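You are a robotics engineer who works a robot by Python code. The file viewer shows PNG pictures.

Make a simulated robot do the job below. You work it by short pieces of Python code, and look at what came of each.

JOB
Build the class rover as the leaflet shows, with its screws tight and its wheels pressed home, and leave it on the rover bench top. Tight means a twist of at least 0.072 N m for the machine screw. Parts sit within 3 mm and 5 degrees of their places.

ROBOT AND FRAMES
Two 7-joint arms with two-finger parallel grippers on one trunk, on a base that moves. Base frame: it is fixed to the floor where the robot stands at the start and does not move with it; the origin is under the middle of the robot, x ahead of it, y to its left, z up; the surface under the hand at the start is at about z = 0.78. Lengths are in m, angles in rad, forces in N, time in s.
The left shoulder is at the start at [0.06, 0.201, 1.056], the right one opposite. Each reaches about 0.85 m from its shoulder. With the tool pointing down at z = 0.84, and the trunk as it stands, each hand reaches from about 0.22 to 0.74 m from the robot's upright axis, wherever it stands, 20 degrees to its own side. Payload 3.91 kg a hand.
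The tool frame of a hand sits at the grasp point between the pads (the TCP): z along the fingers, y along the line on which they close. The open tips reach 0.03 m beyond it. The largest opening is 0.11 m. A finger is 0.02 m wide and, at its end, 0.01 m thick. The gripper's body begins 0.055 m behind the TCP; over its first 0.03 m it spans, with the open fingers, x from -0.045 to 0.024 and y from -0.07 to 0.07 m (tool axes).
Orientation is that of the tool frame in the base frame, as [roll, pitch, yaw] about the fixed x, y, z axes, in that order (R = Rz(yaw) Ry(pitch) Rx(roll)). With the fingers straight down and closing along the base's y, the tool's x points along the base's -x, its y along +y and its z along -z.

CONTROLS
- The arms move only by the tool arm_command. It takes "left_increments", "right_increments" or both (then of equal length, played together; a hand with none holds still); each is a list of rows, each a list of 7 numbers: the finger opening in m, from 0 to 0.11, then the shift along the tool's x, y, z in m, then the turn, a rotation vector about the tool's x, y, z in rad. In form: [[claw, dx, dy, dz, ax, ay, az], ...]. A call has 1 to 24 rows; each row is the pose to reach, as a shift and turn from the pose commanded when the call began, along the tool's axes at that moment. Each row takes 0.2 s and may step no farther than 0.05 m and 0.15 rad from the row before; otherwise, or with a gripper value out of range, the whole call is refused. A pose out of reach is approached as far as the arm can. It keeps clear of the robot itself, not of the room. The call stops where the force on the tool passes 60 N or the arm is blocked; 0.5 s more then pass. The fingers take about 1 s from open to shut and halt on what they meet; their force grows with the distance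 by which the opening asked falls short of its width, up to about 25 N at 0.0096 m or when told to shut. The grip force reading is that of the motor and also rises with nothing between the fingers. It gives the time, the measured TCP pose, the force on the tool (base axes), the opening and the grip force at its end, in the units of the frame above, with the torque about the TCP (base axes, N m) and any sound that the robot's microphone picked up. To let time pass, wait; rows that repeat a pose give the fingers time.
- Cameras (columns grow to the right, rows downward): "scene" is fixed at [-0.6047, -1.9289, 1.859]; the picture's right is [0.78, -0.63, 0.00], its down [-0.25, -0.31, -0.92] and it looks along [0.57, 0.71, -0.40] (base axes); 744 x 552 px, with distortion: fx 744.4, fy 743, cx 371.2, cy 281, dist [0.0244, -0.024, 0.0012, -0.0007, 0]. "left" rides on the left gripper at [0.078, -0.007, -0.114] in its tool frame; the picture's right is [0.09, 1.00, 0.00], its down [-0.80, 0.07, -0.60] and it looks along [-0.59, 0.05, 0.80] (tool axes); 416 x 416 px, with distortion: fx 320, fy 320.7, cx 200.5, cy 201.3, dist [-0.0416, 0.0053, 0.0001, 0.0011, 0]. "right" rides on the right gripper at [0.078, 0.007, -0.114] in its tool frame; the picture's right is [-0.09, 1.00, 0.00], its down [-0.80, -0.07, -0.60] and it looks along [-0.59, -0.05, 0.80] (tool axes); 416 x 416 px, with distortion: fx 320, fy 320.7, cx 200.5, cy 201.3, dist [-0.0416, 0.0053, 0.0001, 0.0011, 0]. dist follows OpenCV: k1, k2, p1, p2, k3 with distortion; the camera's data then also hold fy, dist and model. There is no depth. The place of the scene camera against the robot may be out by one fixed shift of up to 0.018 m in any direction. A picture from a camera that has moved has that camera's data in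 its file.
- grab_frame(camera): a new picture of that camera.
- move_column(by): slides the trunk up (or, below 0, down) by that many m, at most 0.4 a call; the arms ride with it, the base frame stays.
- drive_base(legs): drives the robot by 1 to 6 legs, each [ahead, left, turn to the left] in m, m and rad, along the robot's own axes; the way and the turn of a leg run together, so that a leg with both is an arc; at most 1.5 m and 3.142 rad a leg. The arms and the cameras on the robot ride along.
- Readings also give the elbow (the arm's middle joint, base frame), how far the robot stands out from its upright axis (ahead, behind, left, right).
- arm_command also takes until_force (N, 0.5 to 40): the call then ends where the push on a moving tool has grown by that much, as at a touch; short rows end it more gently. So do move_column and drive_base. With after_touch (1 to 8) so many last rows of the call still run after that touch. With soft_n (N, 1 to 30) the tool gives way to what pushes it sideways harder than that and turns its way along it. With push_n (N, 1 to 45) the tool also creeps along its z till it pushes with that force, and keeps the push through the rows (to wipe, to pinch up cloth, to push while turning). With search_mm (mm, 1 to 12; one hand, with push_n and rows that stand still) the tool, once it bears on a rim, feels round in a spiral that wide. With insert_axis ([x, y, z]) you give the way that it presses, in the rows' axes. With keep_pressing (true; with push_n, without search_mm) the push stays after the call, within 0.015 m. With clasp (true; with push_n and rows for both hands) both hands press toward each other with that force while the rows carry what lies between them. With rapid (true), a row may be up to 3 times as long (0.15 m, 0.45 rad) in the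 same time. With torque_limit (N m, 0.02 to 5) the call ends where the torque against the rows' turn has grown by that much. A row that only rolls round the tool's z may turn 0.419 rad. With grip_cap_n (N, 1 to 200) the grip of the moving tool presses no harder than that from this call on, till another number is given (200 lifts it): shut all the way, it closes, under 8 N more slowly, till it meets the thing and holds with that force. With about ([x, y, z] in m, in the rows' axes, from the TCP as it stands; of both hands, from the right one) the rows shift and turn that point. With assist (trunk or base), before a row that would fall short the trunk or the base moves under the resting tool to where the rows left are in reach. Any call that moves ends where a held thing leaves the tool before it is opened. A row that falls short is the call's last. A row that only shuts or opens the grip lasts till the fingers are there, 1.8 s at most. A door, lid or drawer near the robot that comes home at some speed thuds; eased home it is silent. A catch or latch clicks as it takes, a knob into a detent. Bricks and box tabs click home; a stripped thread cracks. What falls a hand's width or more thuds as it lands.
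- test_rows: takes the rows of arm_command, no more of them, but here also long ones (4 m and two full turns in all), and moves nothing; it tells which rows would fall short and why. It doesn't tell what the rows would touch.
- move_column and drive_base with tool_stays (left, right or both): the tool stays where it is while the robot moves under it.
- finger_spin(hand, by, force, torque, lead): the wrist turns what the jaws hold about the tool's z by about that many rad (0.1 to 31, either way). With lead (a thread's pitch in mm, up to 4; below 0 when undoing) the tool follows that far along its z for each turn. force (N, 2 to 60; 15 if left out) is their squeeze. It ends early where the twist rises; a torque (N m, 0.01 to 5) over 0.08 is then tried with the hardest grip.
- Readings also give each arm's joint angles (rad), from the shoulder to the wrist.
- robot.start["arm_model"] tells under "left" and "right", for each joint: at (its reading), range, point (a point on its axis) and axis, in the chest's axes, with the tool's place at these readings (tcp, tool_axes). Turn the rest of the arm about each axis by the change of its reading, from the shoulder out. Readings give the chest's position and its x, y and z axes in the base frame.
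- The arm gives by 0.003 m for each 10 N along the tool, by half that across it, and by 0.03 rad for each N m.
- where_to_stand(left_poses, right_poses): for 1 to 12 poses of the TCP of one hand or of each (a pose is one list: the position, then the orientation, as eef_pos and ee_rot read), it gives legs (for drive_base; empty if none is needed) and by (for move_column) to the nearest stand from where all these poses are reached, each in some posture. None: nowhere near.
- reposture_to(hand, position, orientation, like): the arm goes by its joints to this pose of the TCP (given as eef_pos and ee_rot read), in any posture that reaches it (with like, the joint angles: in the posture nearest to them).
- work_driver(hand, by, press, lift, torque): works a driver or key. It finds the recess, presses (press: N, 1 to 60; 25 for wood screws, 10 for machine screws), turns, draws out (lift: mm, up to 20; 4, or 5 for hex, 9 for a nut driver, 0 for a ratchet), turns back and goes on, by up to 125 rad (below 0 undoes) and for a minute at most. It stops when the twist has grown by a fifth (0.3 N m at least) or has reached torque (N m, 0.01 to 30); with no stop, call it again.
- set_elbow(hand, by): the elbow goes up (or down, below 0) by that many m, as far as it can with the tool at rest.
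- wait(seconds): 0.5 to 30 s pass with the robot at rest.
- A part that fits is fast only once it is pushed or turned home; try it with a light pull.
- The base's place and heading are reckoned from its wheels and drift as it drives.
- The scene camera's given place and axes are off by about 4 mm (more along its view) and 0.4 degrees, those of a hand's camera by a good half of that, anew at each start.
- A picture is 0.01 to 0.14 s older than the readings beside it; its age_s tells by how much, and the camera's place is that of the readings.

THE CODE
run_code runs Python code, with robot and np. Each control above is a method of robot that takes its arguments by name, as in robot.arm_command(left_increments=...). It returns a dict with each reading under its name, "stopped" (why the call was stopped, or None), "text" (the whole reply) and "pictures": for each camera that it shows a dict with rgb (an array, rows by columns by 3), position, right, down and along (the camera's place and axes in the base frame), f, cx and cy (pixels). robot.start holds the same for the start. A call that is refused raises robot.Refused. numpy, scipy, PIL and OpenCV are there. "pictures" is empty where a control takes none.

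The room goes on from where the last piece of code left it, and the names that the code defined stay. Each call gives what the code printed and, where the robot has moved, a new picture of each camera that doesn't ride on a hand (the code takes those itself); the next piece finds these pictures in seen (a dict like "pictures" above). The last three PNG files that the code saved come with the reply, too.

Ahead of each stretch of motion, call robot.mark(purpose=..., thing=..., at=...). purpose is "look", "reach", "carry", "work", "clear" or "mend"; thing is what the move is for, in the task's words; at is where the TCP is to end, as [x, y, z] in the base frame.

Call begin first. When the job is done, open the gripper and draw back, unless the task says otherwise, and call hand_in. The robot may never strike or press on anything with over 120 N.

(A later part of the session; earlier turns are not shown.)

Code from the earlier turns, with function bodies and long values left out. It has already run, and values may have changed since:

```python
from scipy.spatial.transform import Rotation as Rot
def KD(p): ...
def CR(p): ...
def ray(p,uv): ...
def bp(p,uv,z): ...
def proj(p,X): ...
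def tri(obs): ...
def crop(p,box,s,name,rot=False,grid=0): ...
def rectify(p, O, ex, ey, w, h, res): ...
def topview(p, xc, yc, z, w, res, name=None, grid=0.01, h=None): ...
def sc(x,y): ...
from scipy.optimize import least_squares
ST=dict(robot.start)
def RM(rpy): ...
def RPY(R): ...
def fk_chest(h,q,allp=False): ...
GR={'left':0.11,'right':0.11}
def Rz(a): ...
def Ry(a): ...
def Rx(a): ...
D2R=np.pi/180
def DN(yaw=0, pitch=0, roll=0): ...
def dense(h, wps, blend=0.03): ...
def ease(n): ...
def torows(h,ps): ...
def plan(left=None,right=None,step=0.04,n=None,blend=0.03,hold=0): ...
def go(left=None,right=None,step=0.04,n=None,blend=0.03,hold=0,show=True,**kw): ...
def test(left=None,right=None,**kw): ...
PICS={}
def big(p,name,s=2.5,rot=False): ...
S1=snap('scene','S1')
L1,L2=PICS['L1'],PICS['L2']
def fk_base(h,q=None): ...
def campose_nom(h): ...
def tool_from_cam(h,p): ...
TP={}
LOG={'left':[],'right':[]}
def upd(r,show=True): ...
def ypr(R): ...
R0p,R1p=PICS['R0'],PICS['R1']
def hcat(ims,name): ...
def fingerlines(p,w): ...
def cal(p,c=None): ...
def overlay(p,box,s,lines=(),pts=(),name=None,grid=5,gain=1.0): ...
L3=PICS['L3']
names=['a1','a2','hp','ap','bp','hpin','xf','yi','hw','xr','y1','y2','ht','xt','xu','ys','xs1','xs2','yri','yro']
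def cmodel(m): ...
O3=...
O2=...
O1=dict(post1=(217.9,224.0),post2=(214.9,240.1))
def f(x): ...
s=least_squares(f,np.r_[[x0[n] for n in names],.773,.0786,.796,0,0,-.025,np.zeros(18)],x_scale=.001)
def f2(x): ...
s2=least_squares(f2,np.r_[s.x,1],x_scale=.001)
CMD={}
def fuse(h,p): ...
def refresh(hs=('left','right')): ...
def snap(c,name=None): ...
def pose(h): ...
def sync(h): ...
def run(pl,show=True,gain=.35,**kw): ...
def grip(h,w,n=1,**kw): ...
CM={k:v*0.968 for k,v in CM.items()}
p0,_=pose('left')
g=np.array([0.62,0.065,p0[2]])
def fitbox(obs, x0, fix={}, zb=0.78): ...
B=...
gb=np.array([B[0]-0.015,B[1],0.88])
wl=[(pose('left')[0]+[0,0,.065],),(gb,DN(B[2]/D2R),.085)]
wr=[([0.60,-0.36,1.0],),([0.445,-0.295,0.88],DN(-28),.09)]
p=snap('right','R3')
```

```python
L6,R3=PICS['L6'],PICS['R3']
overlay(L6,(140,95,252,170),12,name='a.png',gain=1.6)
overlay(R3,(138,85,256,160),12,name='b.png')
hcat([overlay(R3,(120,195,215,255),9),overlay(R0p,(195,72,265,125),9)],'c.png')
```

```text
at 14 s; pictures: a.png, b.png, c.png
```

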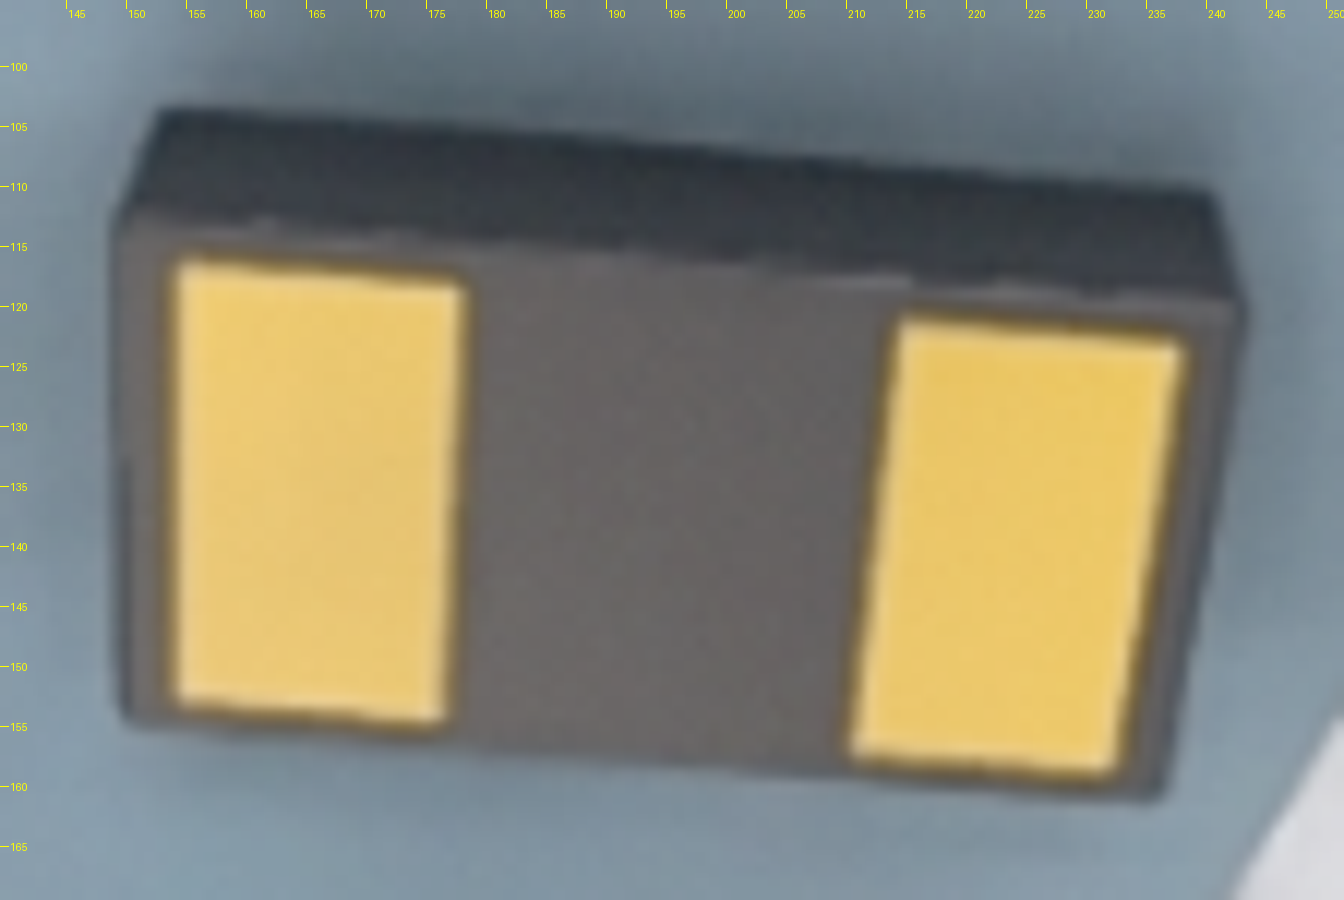

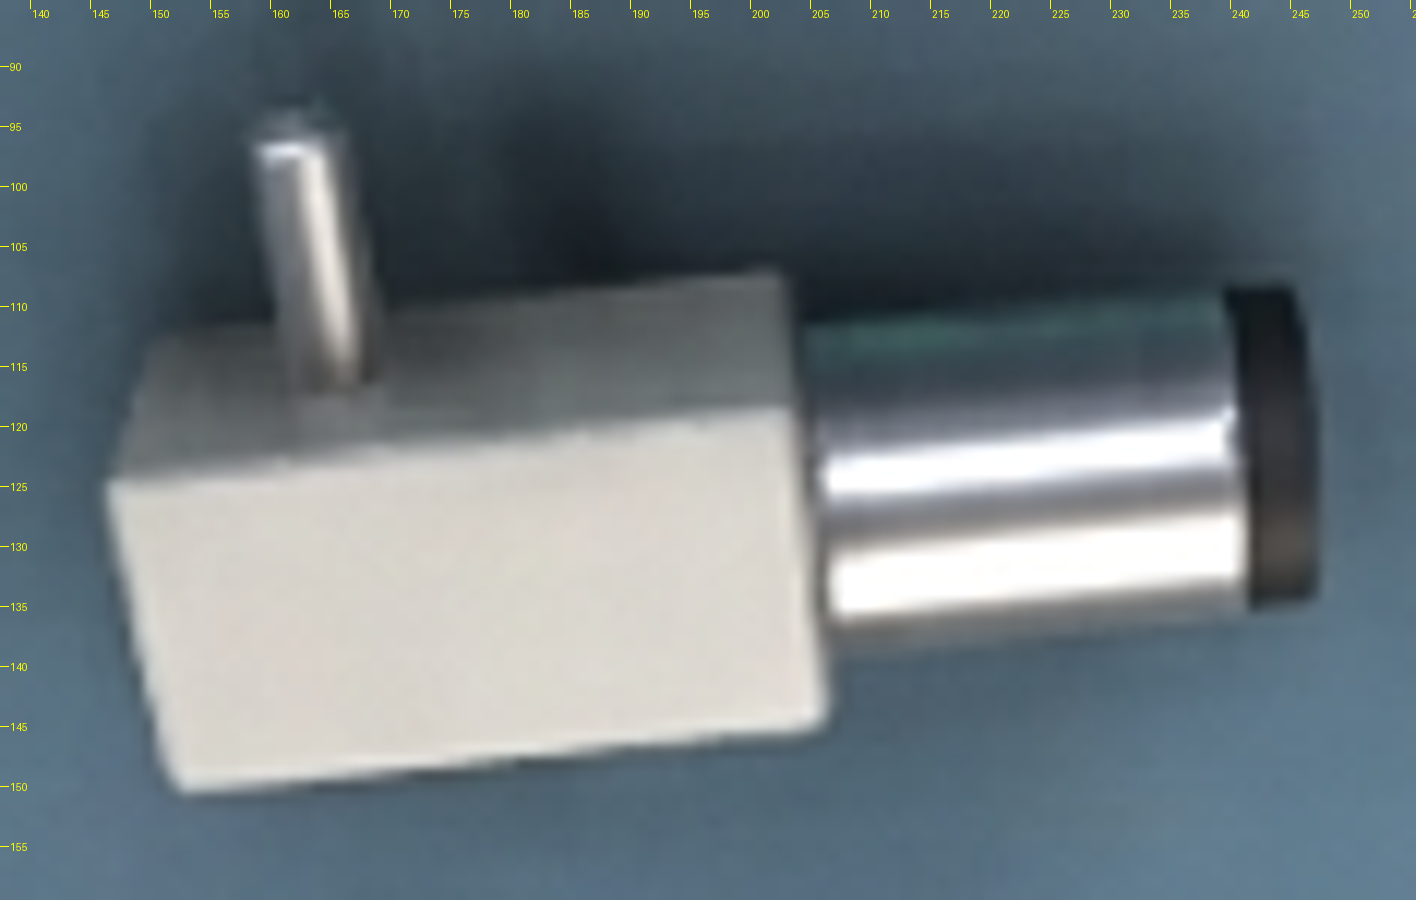

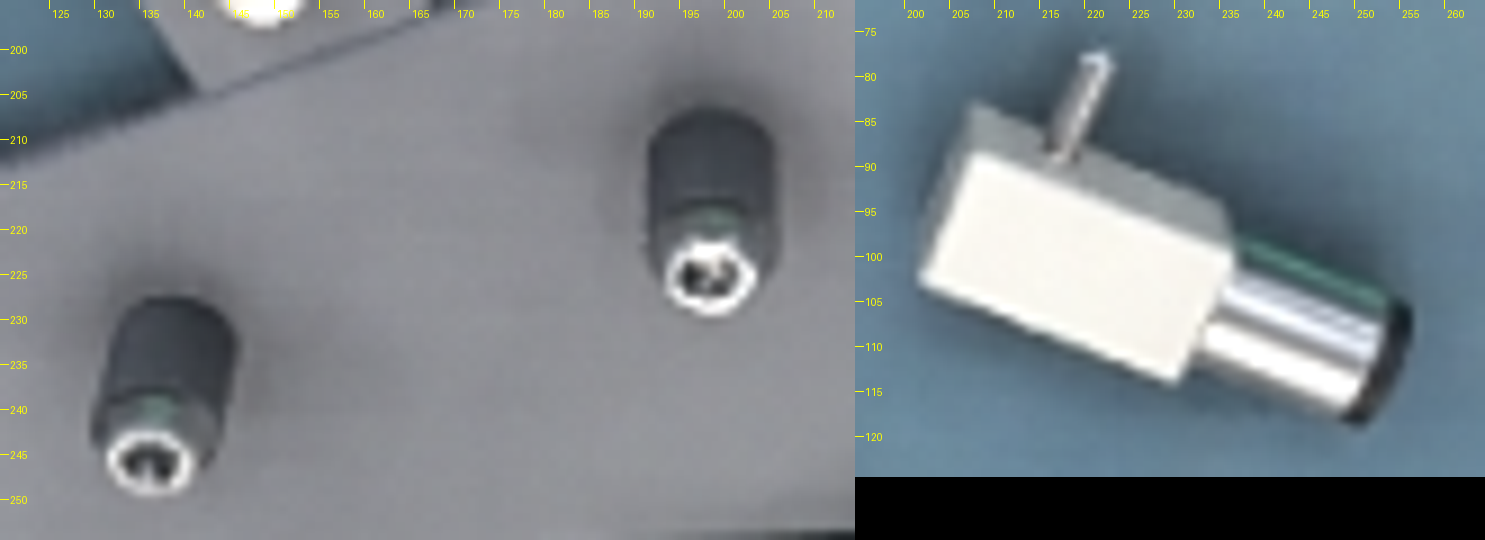

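```python
oB1={(-1,-1,1):(349.8,149.5),(-1,1,1):(394.3,146.3),(1,1,1):(388.5,166.3),(1,-1,1):(346.5,169),(-1,-1,0):(346,143.8),(-1,1,0):(389,140.8),(1,-1,0):(342.3,163)}
oB6={(-1,-1,1):(148.7,112.0),(-1,1,1):(243.6,119.2),(1,1,1):(236.6,161.6),(1,-1,1):(149.5,155.2),(-1,-1,0):(152.8,103.2),(-1,1,0):(240.5,110.2)}
B=fitbox([(L1,oB1),(L6,oB6)],B)
B=fitbox([(L6,oB6)],B,{'zb':.78})
oM3={(-1,-1,1):(146.2,124.6),(-1,1,1):(203.6,118.2),(1,1,1):(206.7,145.2),(1,-1,1):(151.8,151.0),(-1,-1,0):(150.8,112.0),(-1,1,0):(202.8,106.8)}
oM0={(-1,-1,1):(207.5,88),(-1,1,1):(237,99.6),(1,1,1):(230.3,114.6),(1,-1,1):(201.5,103),(-1,-1,0):(207.8,82.6),(-1,1,0):(235,93.7)}
G2=fitbox([(R3,oM3),(R0p,oM0)],[.445,-.31,-.49,.019,.037,.022,.78])
G2=fitbox([(R3,oM3)],[.445,-.31,-.49,.019,.037,.022,.78],{'zb':.78})
loc=lambda X,G:(np.array(X)-[G[0],G[1],0])@Rz(G[2])
z=.78+G2[5]/2
for n,uv in(('shaft tip',(162.3,95.5)),('shaft root',(165.2,116)),('cap top',(247.4,121.5)),('cap e1',(245.3,108.3)),('cap e2',(247.3,134.5))): print(n,loc(bp(R3,uv,z),G2)*1000)
print('screws',tri([(R3,(198.5,225.2)),(R0p,(199.1,157.6))]),tri([(R3,(136.2,246)),(R0p,(155.5,154.7))]))
print('bolt',tri([(R3,(148.3,191.8)),(R0p,(179.4,126))]),'corner',tri([(R3,(230,173)),(R0p,(228.8,136.5))]))
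```

```text
{'cx': 662.2, 'cy': 278.8, 'yaw': 10.0, 'lx': 31.3, 'ly': 60.6, 'h': 16.1, 'zb': 780.3} rms 0.59
{'cx': 661.8, 'cy': 278.8, 'yaw': 10.0, 'lx': 31.1, 'ly': 60.7, 'h': 16.6, 'zb': 780.0} rms 0.24
{'cx': 441.6, 'cy': -312.9, 'yaw': -26.7, 'lx': 18.4, 'ly': 35.7, 'h': 20.8, 'zb': 781.0} rms 0.44
{'cx': 441.6, 'cy': -313.1, 'yaw': -26.7, 'lx': 18.3, 'ly': 35.8, 'h': 20.9, 'zb': 780.0} rms 0.23
shaft tip [-22.6796  -6.3942 790.468 ]
shaft root [ -9.3537  -6.8513 790.468 ]
cap top [  0.2218  45.8615 790.468 ]
cap e1 [ -8.8042  44.7364 790.468 ]
cap e2 [  9.3998  45.5832 790.468 ]
screws (array([ 0.5127, -0.3426,  0.8006]), array([0.0006, 0.0006])) (array([ 0.5035, -0.3973,  0.8007]), array([0.0005, 0.0005]))
bolt (array([ 0.474 , -0.3637,  0.7857]), array([0.0007, 0.0007])) corner (array([ 0.4947, -0.3027,  0.7838]), array([0.0006, 0.0006]))
at 14 s; pictures: none, as the robot has not moved
```

```python
gb=np.array([0.662,0.2788,0.8187]); 
gm=np.array([G2[0],G2[1],0.8168])+Rz(G2[2])@[0,.0137,0]
robot.mark(purpose='reach',thing='battery and first motor',at=gb.tolist())
go(left=[(gb+[0,0,.03],DN(10),.08),(gb,)],right=[(gm+[0,0,.03],DN(-26.7),.082),(gm,)],step=.025,blend=.015)
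pl={h:[(*pose(h),.045)] for h in('left','right')}
run(pl)
p=snap('left','L7');big(p,'l.png',3);p=snap('right','R4');big(p,'r.png',3)
```

```text
t 16.1 stopped: None
  left [0.663  0.2781 0.8177] ypr [10.09 -0.07  0.01] F [0.9, 0.8, 1.0] M [-0.02, 0.02, 0.01] w 0.0799 gf 0.1
  right [ 0.4474 -0.301   0.817 ] ypr [-26.45  -0.17   0.15] F [-0.6, -0.7, -0.7] M [0.02, -0.02, -0.02] w 0.0817 gf 0.1
  err left [ 1.  -0.7 -1. ] [-0.    0.07  0.09]
  err right [-0.4 -0.1  0.2] [0.21 0.09 0.25]
t 17.2 stopped: None
  left [0.6631 0.2786 0.818 ] ypr [10.09 -0.13  0.02] F [-0.1, 0.7, -0.2] M [0.0, 0.04, -0.01] w 0.045 gf 0.1
  right [ 0.447  -0.301   0.8173] ypr [-26.45  -0.23   0.1 ] F [-0.7, -1.4, 1.4] M [0.02, 0.01, -0.04] w 0.0629 gf 25.1
  err left [ 0.8  0.  -0.3] [-0.    0.1   0.06]
  err right [-0.7 -0.1  0.5] [0.11 0.13 0.17]
at 17 s; pictures: scene, l.png, r.png
```

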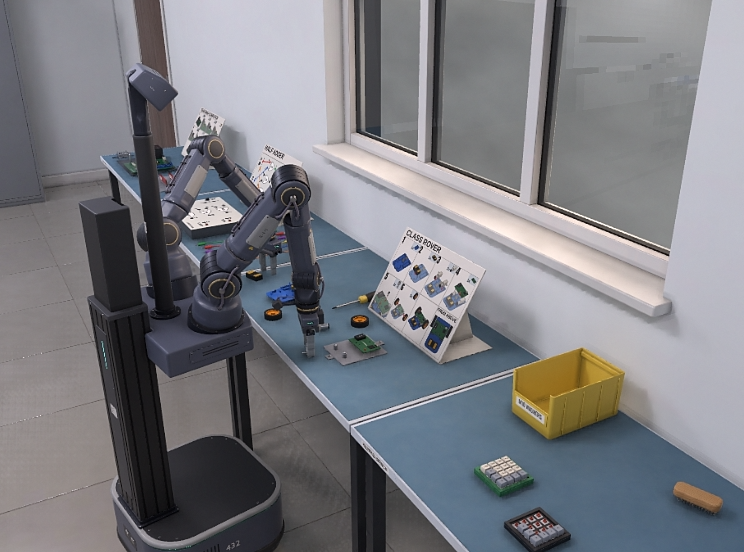

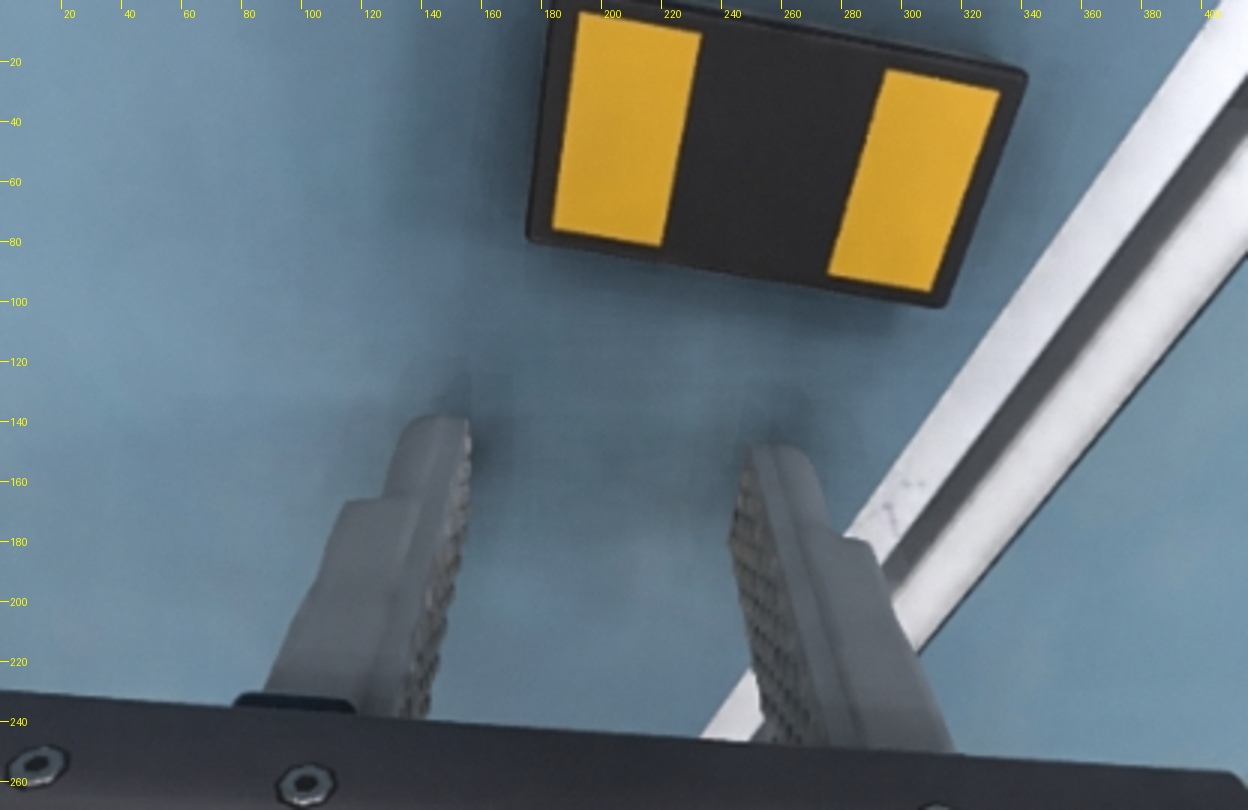

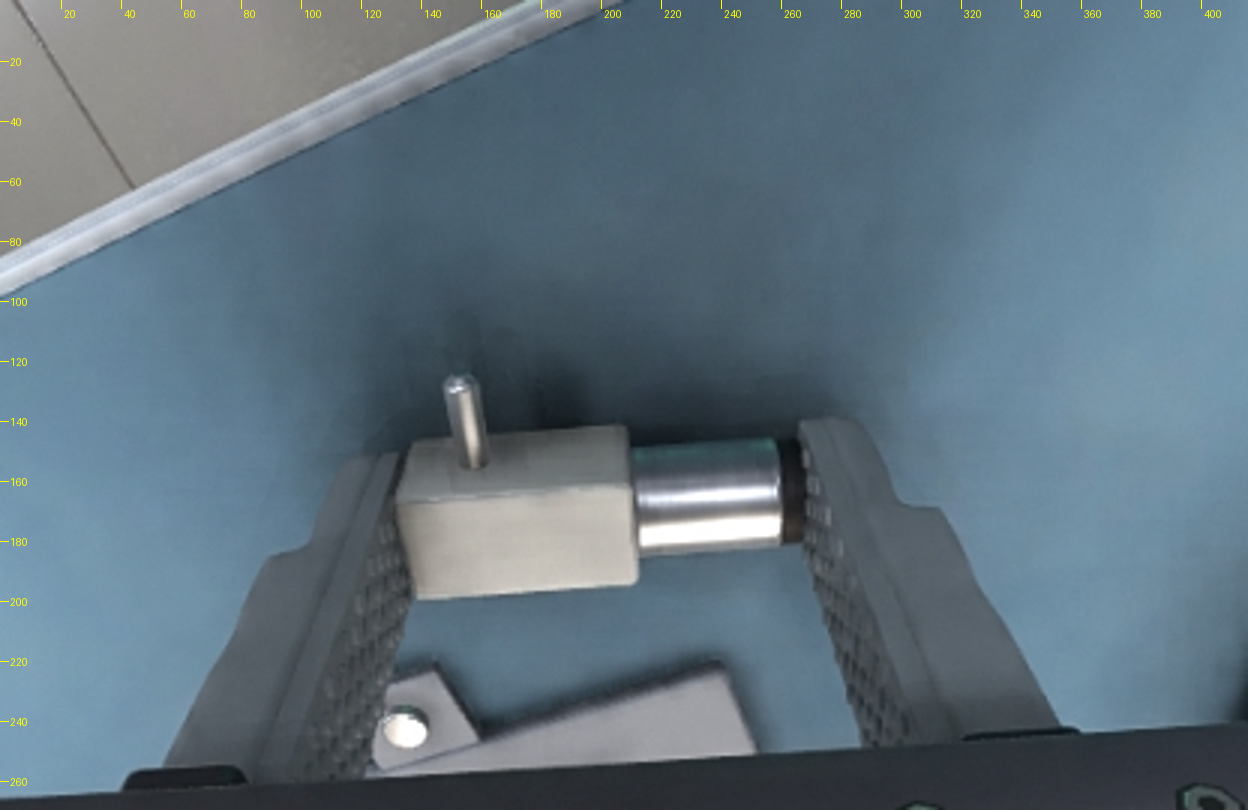

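```python
L7=PICS['L7']
overlay(L7,(168,0,350,110),8,name='a.png',gain=1.6)
S2=snap('scene','S2')
hcat([overlay(S1,(230,240,330,330),7),overlay(S2,(230,240,330,330),7)],'b.png')
overlay(PICS['R4'],(120,115,280,210),9,name='c.png')
B2=fitbox([(L7,{(-1,1,1):(342.5,23.5),(1,1,1):(315,102.5),(1,-1,1):(174.5,79.5)})],B,{'zb':.78,'lx':B[3],'ly':B[4],'h':B[5]})
```

```text
{'cx': 606.8, 'cy': 285.4, 'yaw': 6.2, 'lx': 31.1, 'ly': 60.7, 'h': 16.6, 'zb': 780.0} rms 0.47
at 17 s; pictures: a.png, b.png, c.png
```

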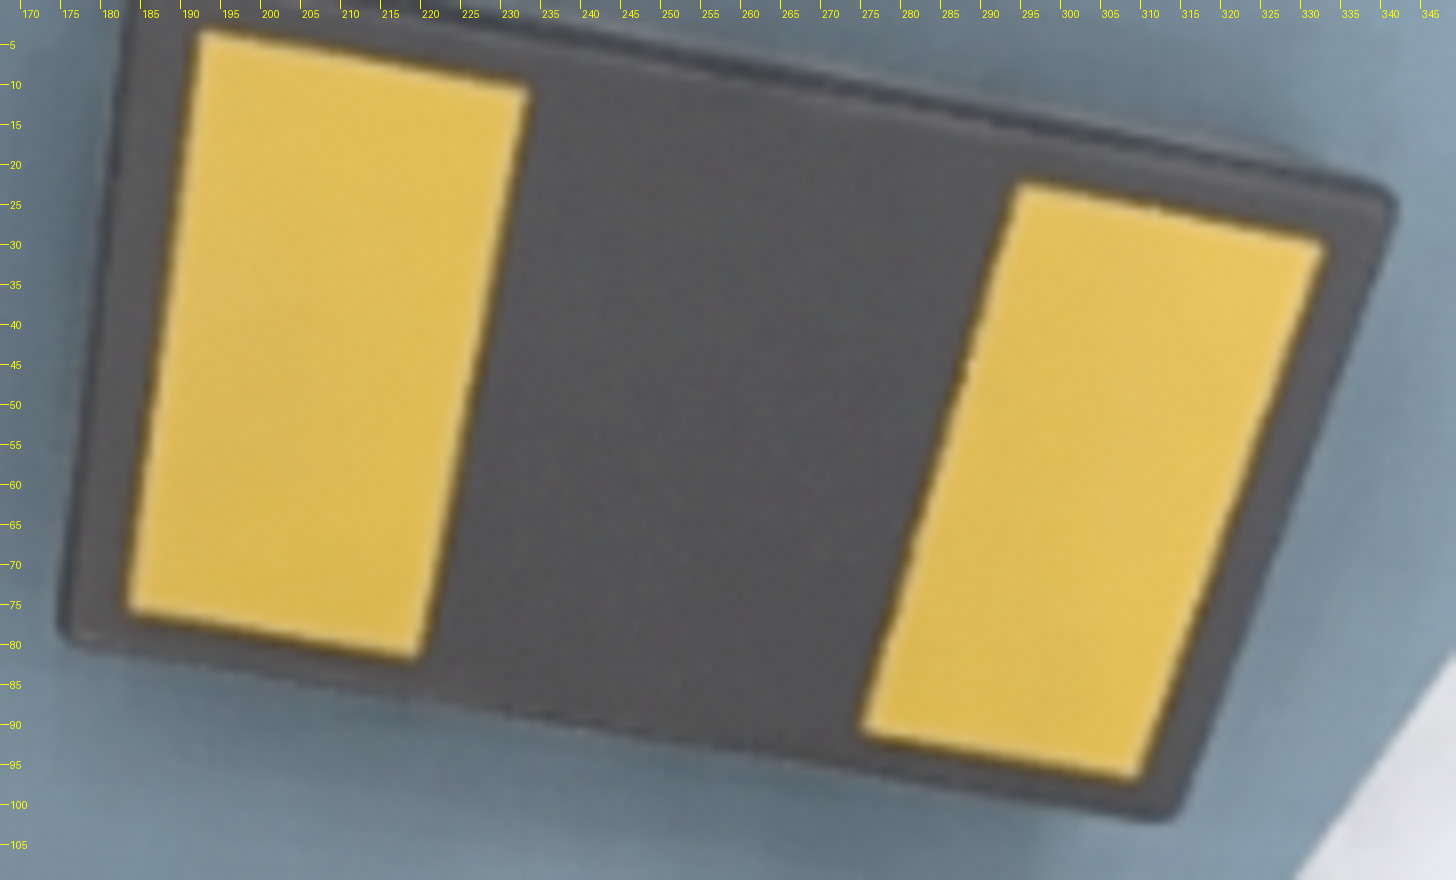

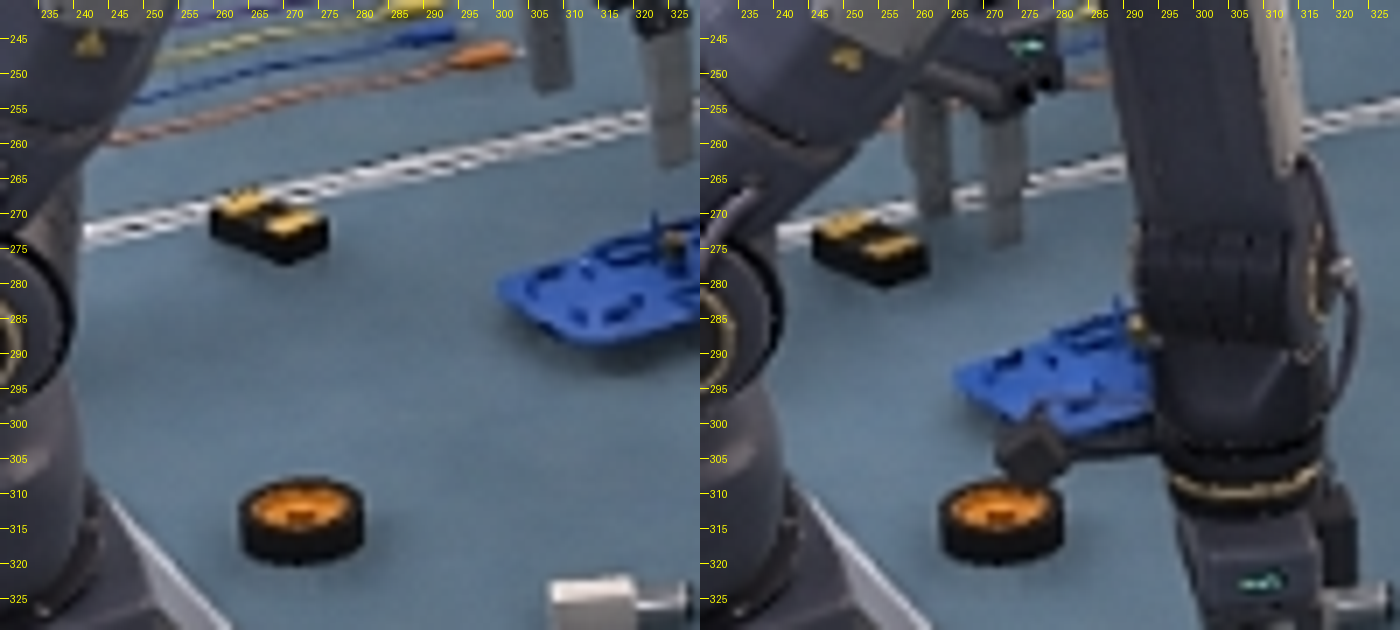

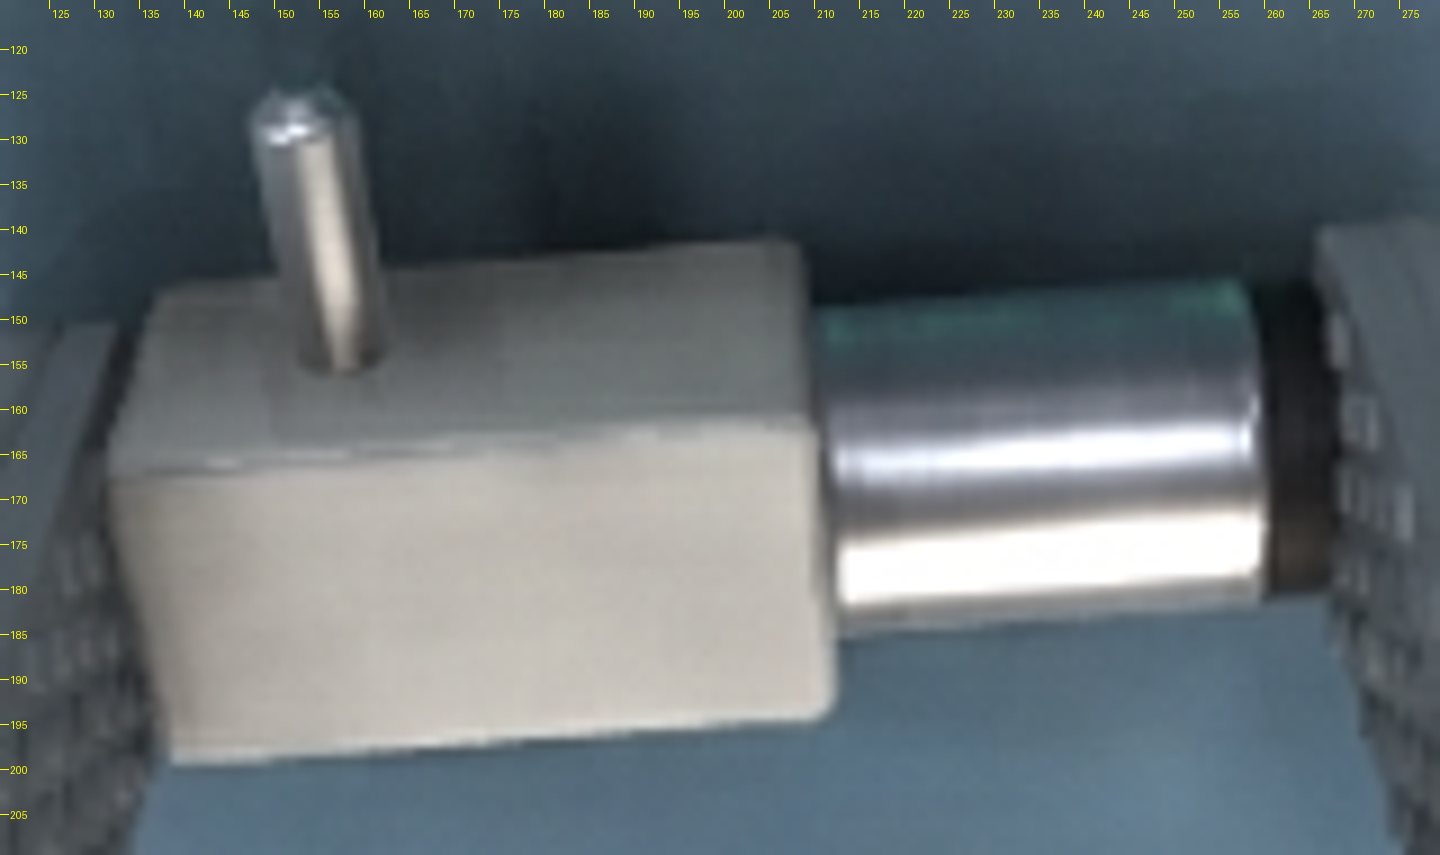

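```python
gb=np.array([B2[0],B2[1],0.8185]); p0,_=pose('left')
robot.mark(purpose='mend',thing='battery',at=gb.tolist())
go(left=[(p0+[-.012,.003,.022],None,.082),(gb+[0,0,.022],DN(6.2),.082),(gb,)],step=.018,blend=.012)
p=snap('left','L8');big(p,'l.png',3)
```

```text
t 19.1 stopped: None
  left [0.6063 0.2855 0.8185] ypr [ 6.48 -0.1  -0.02] F [-0.2, 0.6, 0.4] M [0.0, 0.01, 0.0] w 0.0814 gf 0.1
  right [ 0.4474 -0.3008  0.8172] ypr [-26.46  -0.25   0.1 ] F [-1.4, -0.9, 6.3] M [0.03, 0.02, -0.01] w 0.0629 gf 25.4
  err left [-0.5  0.1  0. ] [-0.03  0.09  0.28]
at 19 s; pictures: scene, l.png
```

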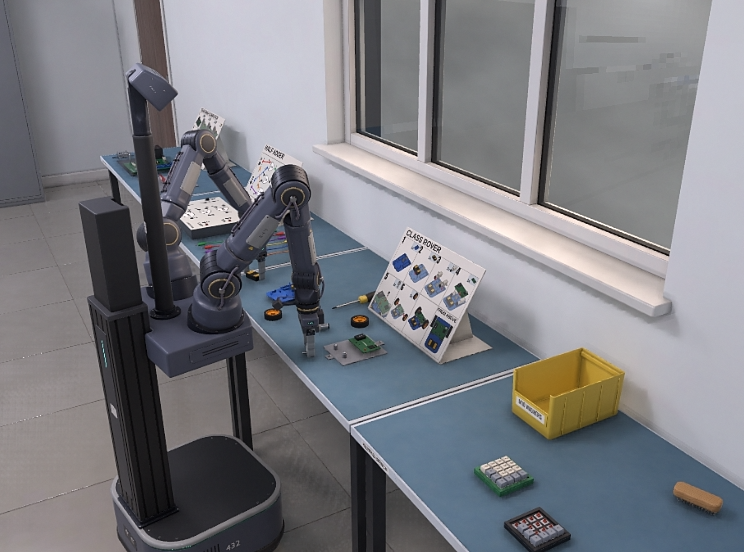

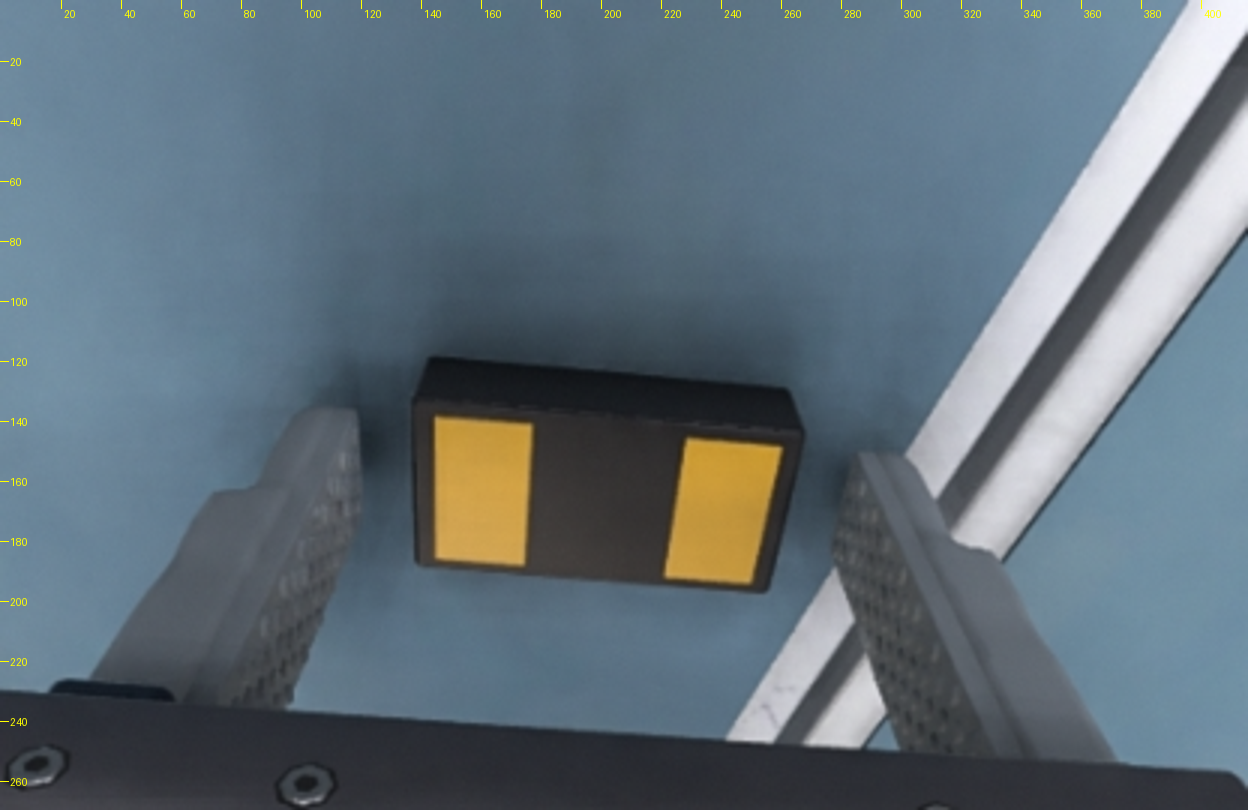

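```python
grip('left',0.045)
if 0.055<ST['left_grip_width']<0.064:
    L9=snap('left','L9')
    g=np.array([0.576,0.0652,0.848]); p0,_=pose('left'); q0,_=pose('right')
    robot.mark(purpose='carry',thing='battery',at=g.tolist())
    wl=[(p0+[0,0,.045],),(g+[0,0,.018],DN(0)),(g,)]
    wr=[(q0+[0,0,.06],),([0.58,-0.17,0.89],DN(90))]
    test(left=wl,right=wr)
    go(left=wl,right=wr,step=.045,blend=.02)
    p=snap('left','L10');big(p,'l.png',3);p=snap('right','R5');big(p,'r.png',3)
```

```text
t 19.9 stopped: None
  left [0.6074 0.2858 0.8179] ypr [ 6.47 -0.11  0.02] F [-0.5, 0.8, -0.6] M [-0.01, -0.01, -0.01] w 0.0612 gf 25.8
  right [ 0.4475 -0.3008  0.8172] ypr [-26.45  -0.23   0.14] F [-1.0, -1.2, 5.3] M [0.01, 0.0, -0.02] w 0.0629 gf 25.7
  err left [ 0.8  0.4 -0.6] [0.02 0.08 0.17]
21 rows: every row is in reach
t 24.1 stopped: None
  left [0.5761 0.0641 0.8473] ypr [ 0.44 -0.07  0.2 ] F [0.2, -0.5, 0.1] M [0.03, 0.04, -0.02] w 0.0613 gf 25.0
  right [ 0.5798 -0.1697  0.8888] ypr [90.04  0.18 -0.11] F [0.4, -0.4, -0.5] M [0.01, -0.03, 0.03] w 0.0629 gf 24.9
  err left [ 0.1 -1.1 -0.7] [0.2  0.07 0.44]
  err right [-0.2  0.3 -1.2] [ 0.18 -0.11  0.04]
at 24 s; pictures: scene, l.png, r.png
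```

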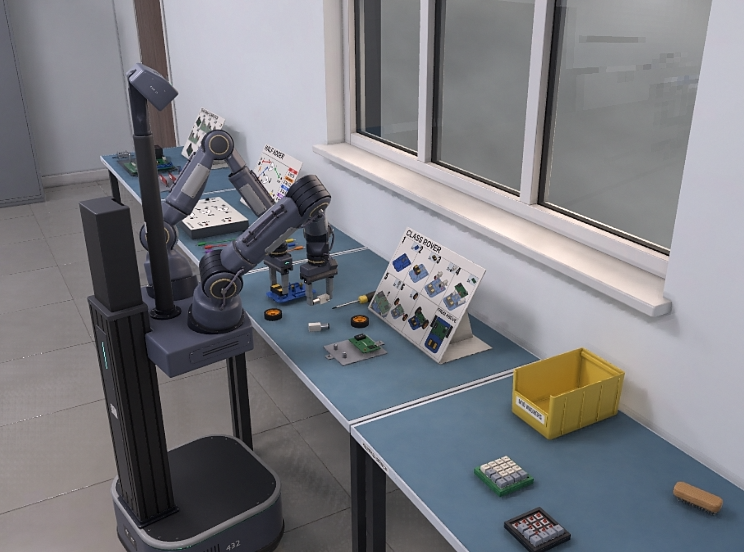

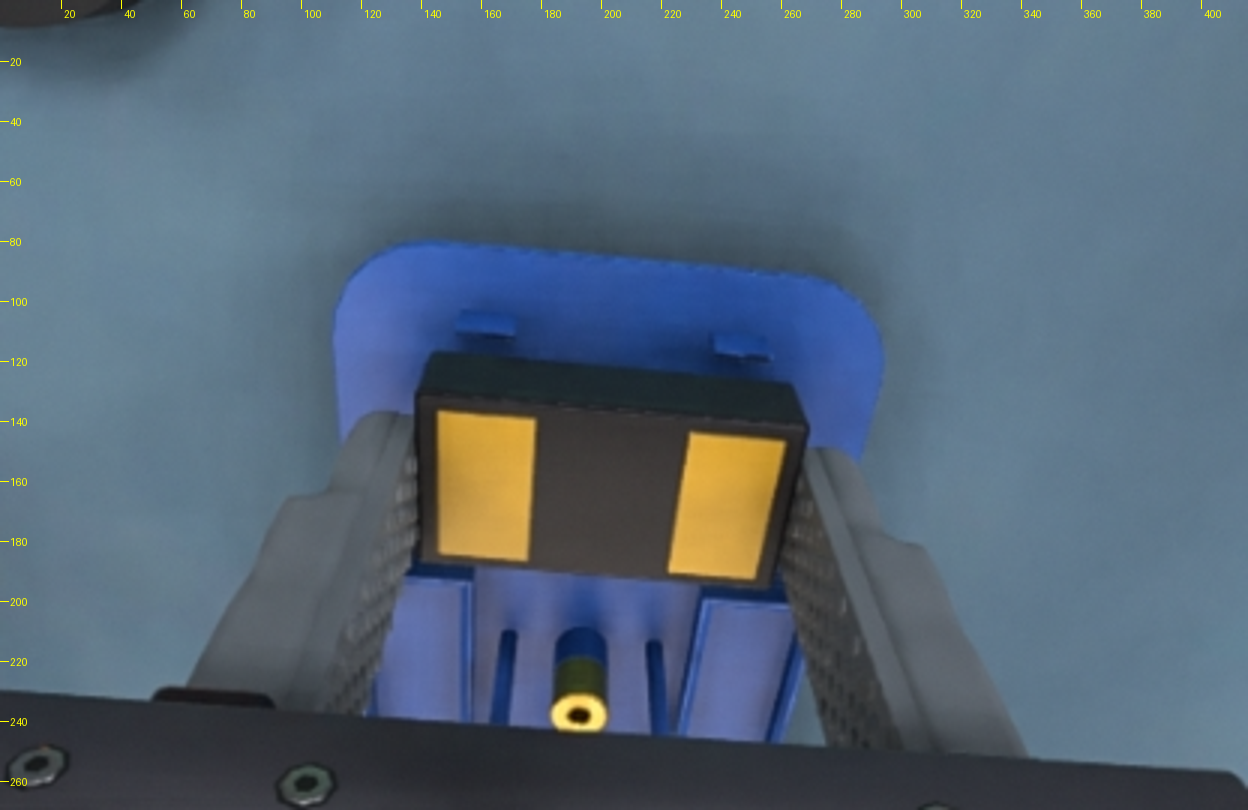

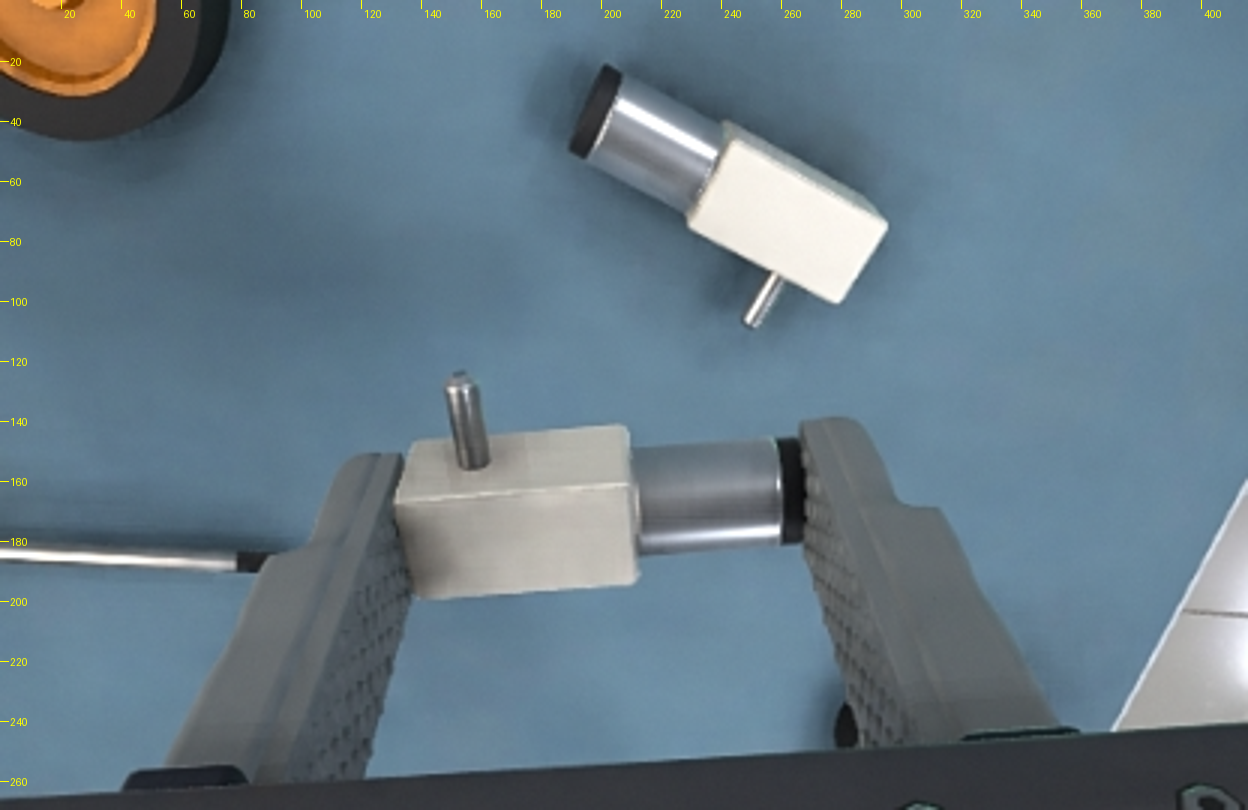

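```python
L10=PICS['L10']
overlay(L10,(130,95,275,205),10,name='a.png',gain=1.6)
overlay(L10,(125,180,275,250),10,name='b.png',gain=1.3)
```

```text
at 24 s; pictures: a.png, b.png
```

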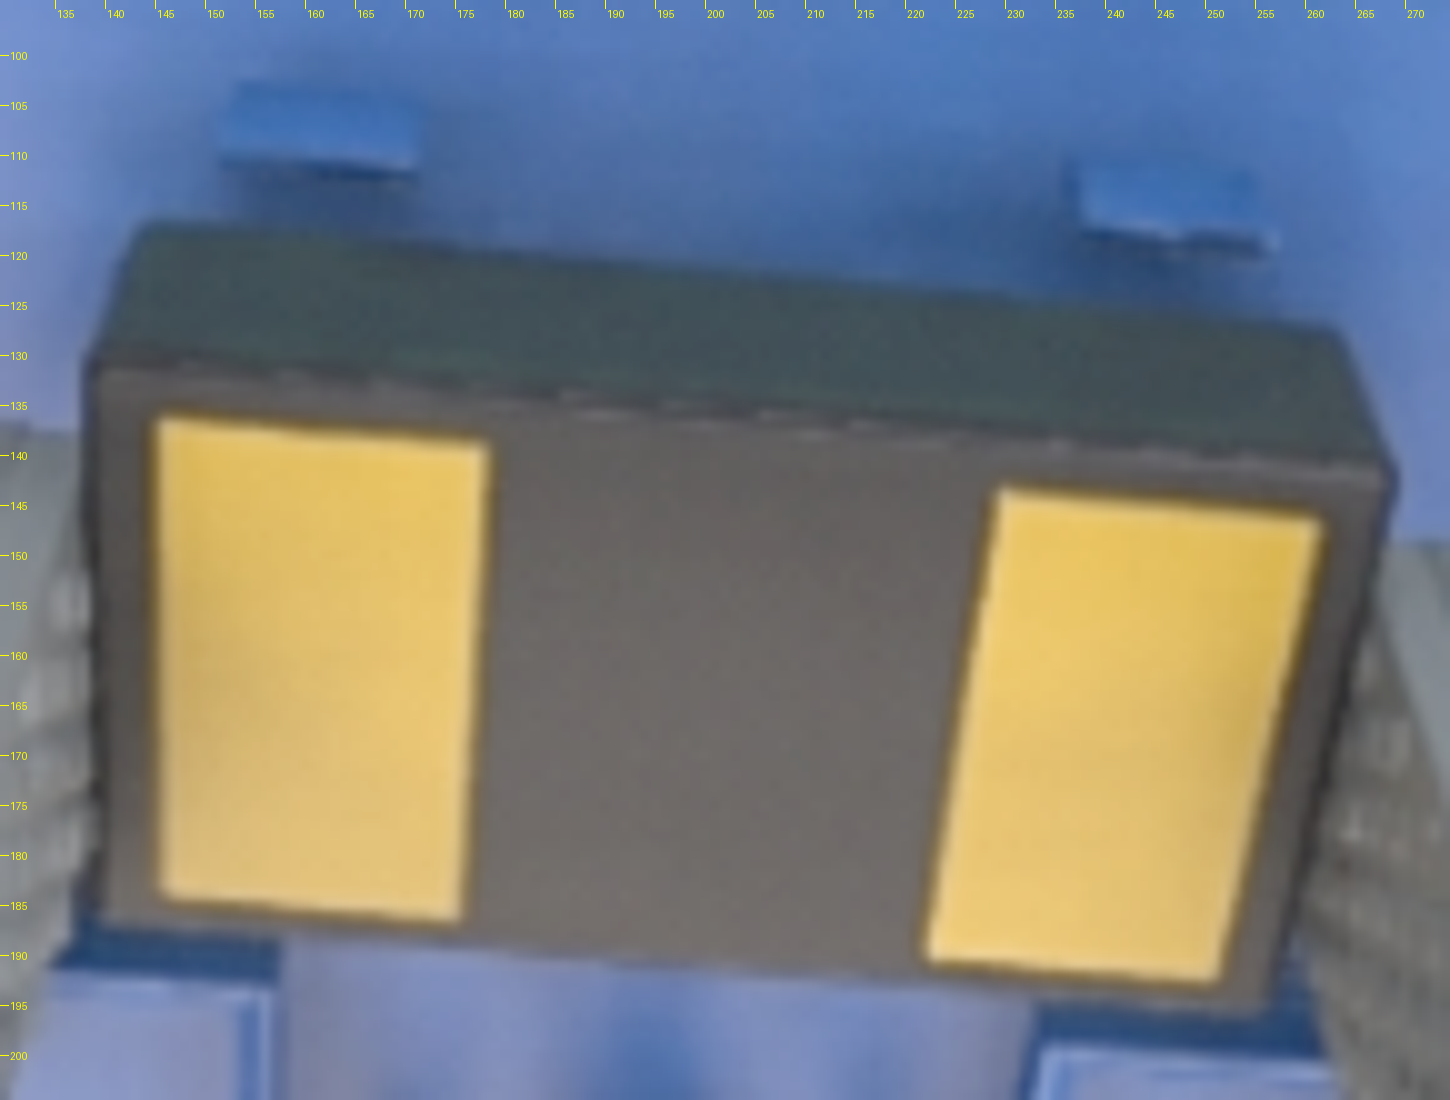

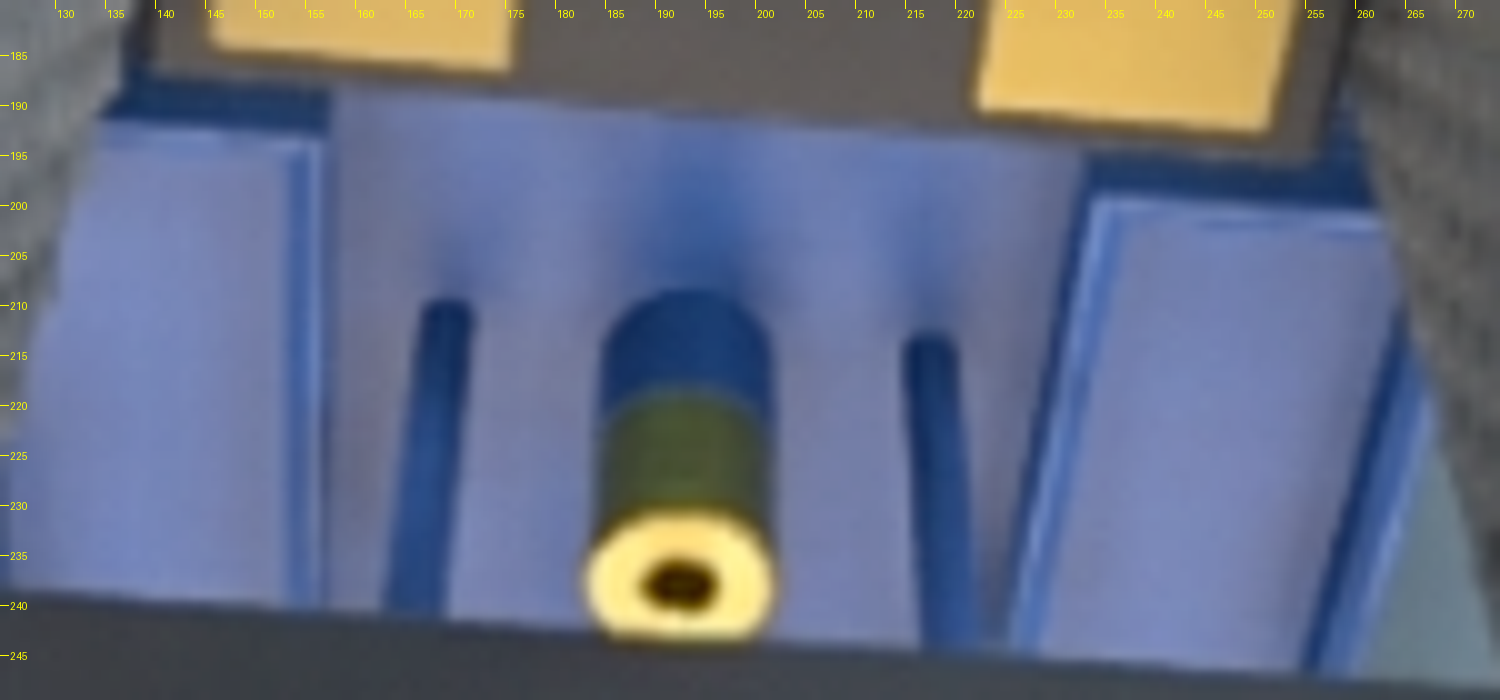

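```python
def cmodel2():
    F=cmodel({k:v/0.968 for k,v in CM.items()}); return {k:v*0.968 for k,v in F.items()}
CF=cmodel2()
def pnp(obs,F,c0,R0_,sz=None,stilt=.01,sig=.35,show=True):
    def f(x):
        Rr=Rot.from_rotvec(x[3:]).as_matrix()@R0_;res=[]
        for p,O in obs:
            X=np.array([F[k] for k in O])@Rr.T+x[:3]
            res+=list(((proj(p,X)-np.array(list(O.values())))/sig).ravel())
        res+=[x[3]/stilt,x[4]/stilt]
        if sz: res.append((x[2]-c0[2])/sz)
        return res
    s=least_squares(f,np.r_[c0,0,0,0],x_scale=.001);Rr=Rot.from_rotvec(s.x[3:]).as_matrix()@R0_
    cov=np.linalg.inv(s.jac.T@s.jac)
    if show: print('pos',s.x[:3],'rot',np.round(Rot.from_matrix(Rr).as_euler('xyz',degrees=True),2),'rms px',round(np.sqrt(np.mean(s.fun**2))*sig,2),'sd mm',np.round(np.sqrt(np.diag(cov))[:3]*1000,2))
    return s.x[:3],Rr
def boxF(lx,ly,h): return {(a,b,c):np.array([a*lx/2,b*ly/2,c*h]) for a in(-1,1) for b in(-1,1) for c in(0,1)}
O10=dict(post1=(192.4,238.0),pinbR=(169.2,211.4),pinbL=(217.5,214.8),ptiR=(156.8,192.9),ptiL=(233.8,198.7),uboR=(153.2,102.6),ubiR=(171.8,104.2),ubiL=(235.7,110.2),uboL=(254.7,111.7))
c,Rc_=pnp([(L10,O10)],CF,[.6215,.065,.7946],np.eye(3),sz=.001)
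BF=boxF(.0316,.0618,.0168)
b,Rb=pnp([(L10,{(-1,-1,1):(137.7,130),(-1,1,1):(269.5,141.2),(1,1,1):(256.5,196.3),(1,-1,1):(138.8,187.2),(-1,-1,0):(143.3,116.2),(-1,1,0):(263.2,127.0)})],BF,[.576,.065,.8095],np.eye(3),sz=.001)
tgt=c+Rc_@[-.0456,0,0]; print('shift',(tgt-b)*1000)
overlay(L10,(100,70,300,250),6,pts=[c+Rc_@v for v in CF.values()],name='a.png',gain=1.4)
```

```text
pos [0.6209 0.0643 0.7948] rot [0.25 0.27 0.19] rms px 0.13 sd mm [0.21 0.1  0.3 ]
pos [0.576  0.0642 0.8066] rot [-0.05 -0.44 -0.  ] rms px 0.34 sd mm [0.18 0.09 0.29]
shift [ -0.7095  -0.0354 -11.5474]
at 24 s; pictures: a.png
```

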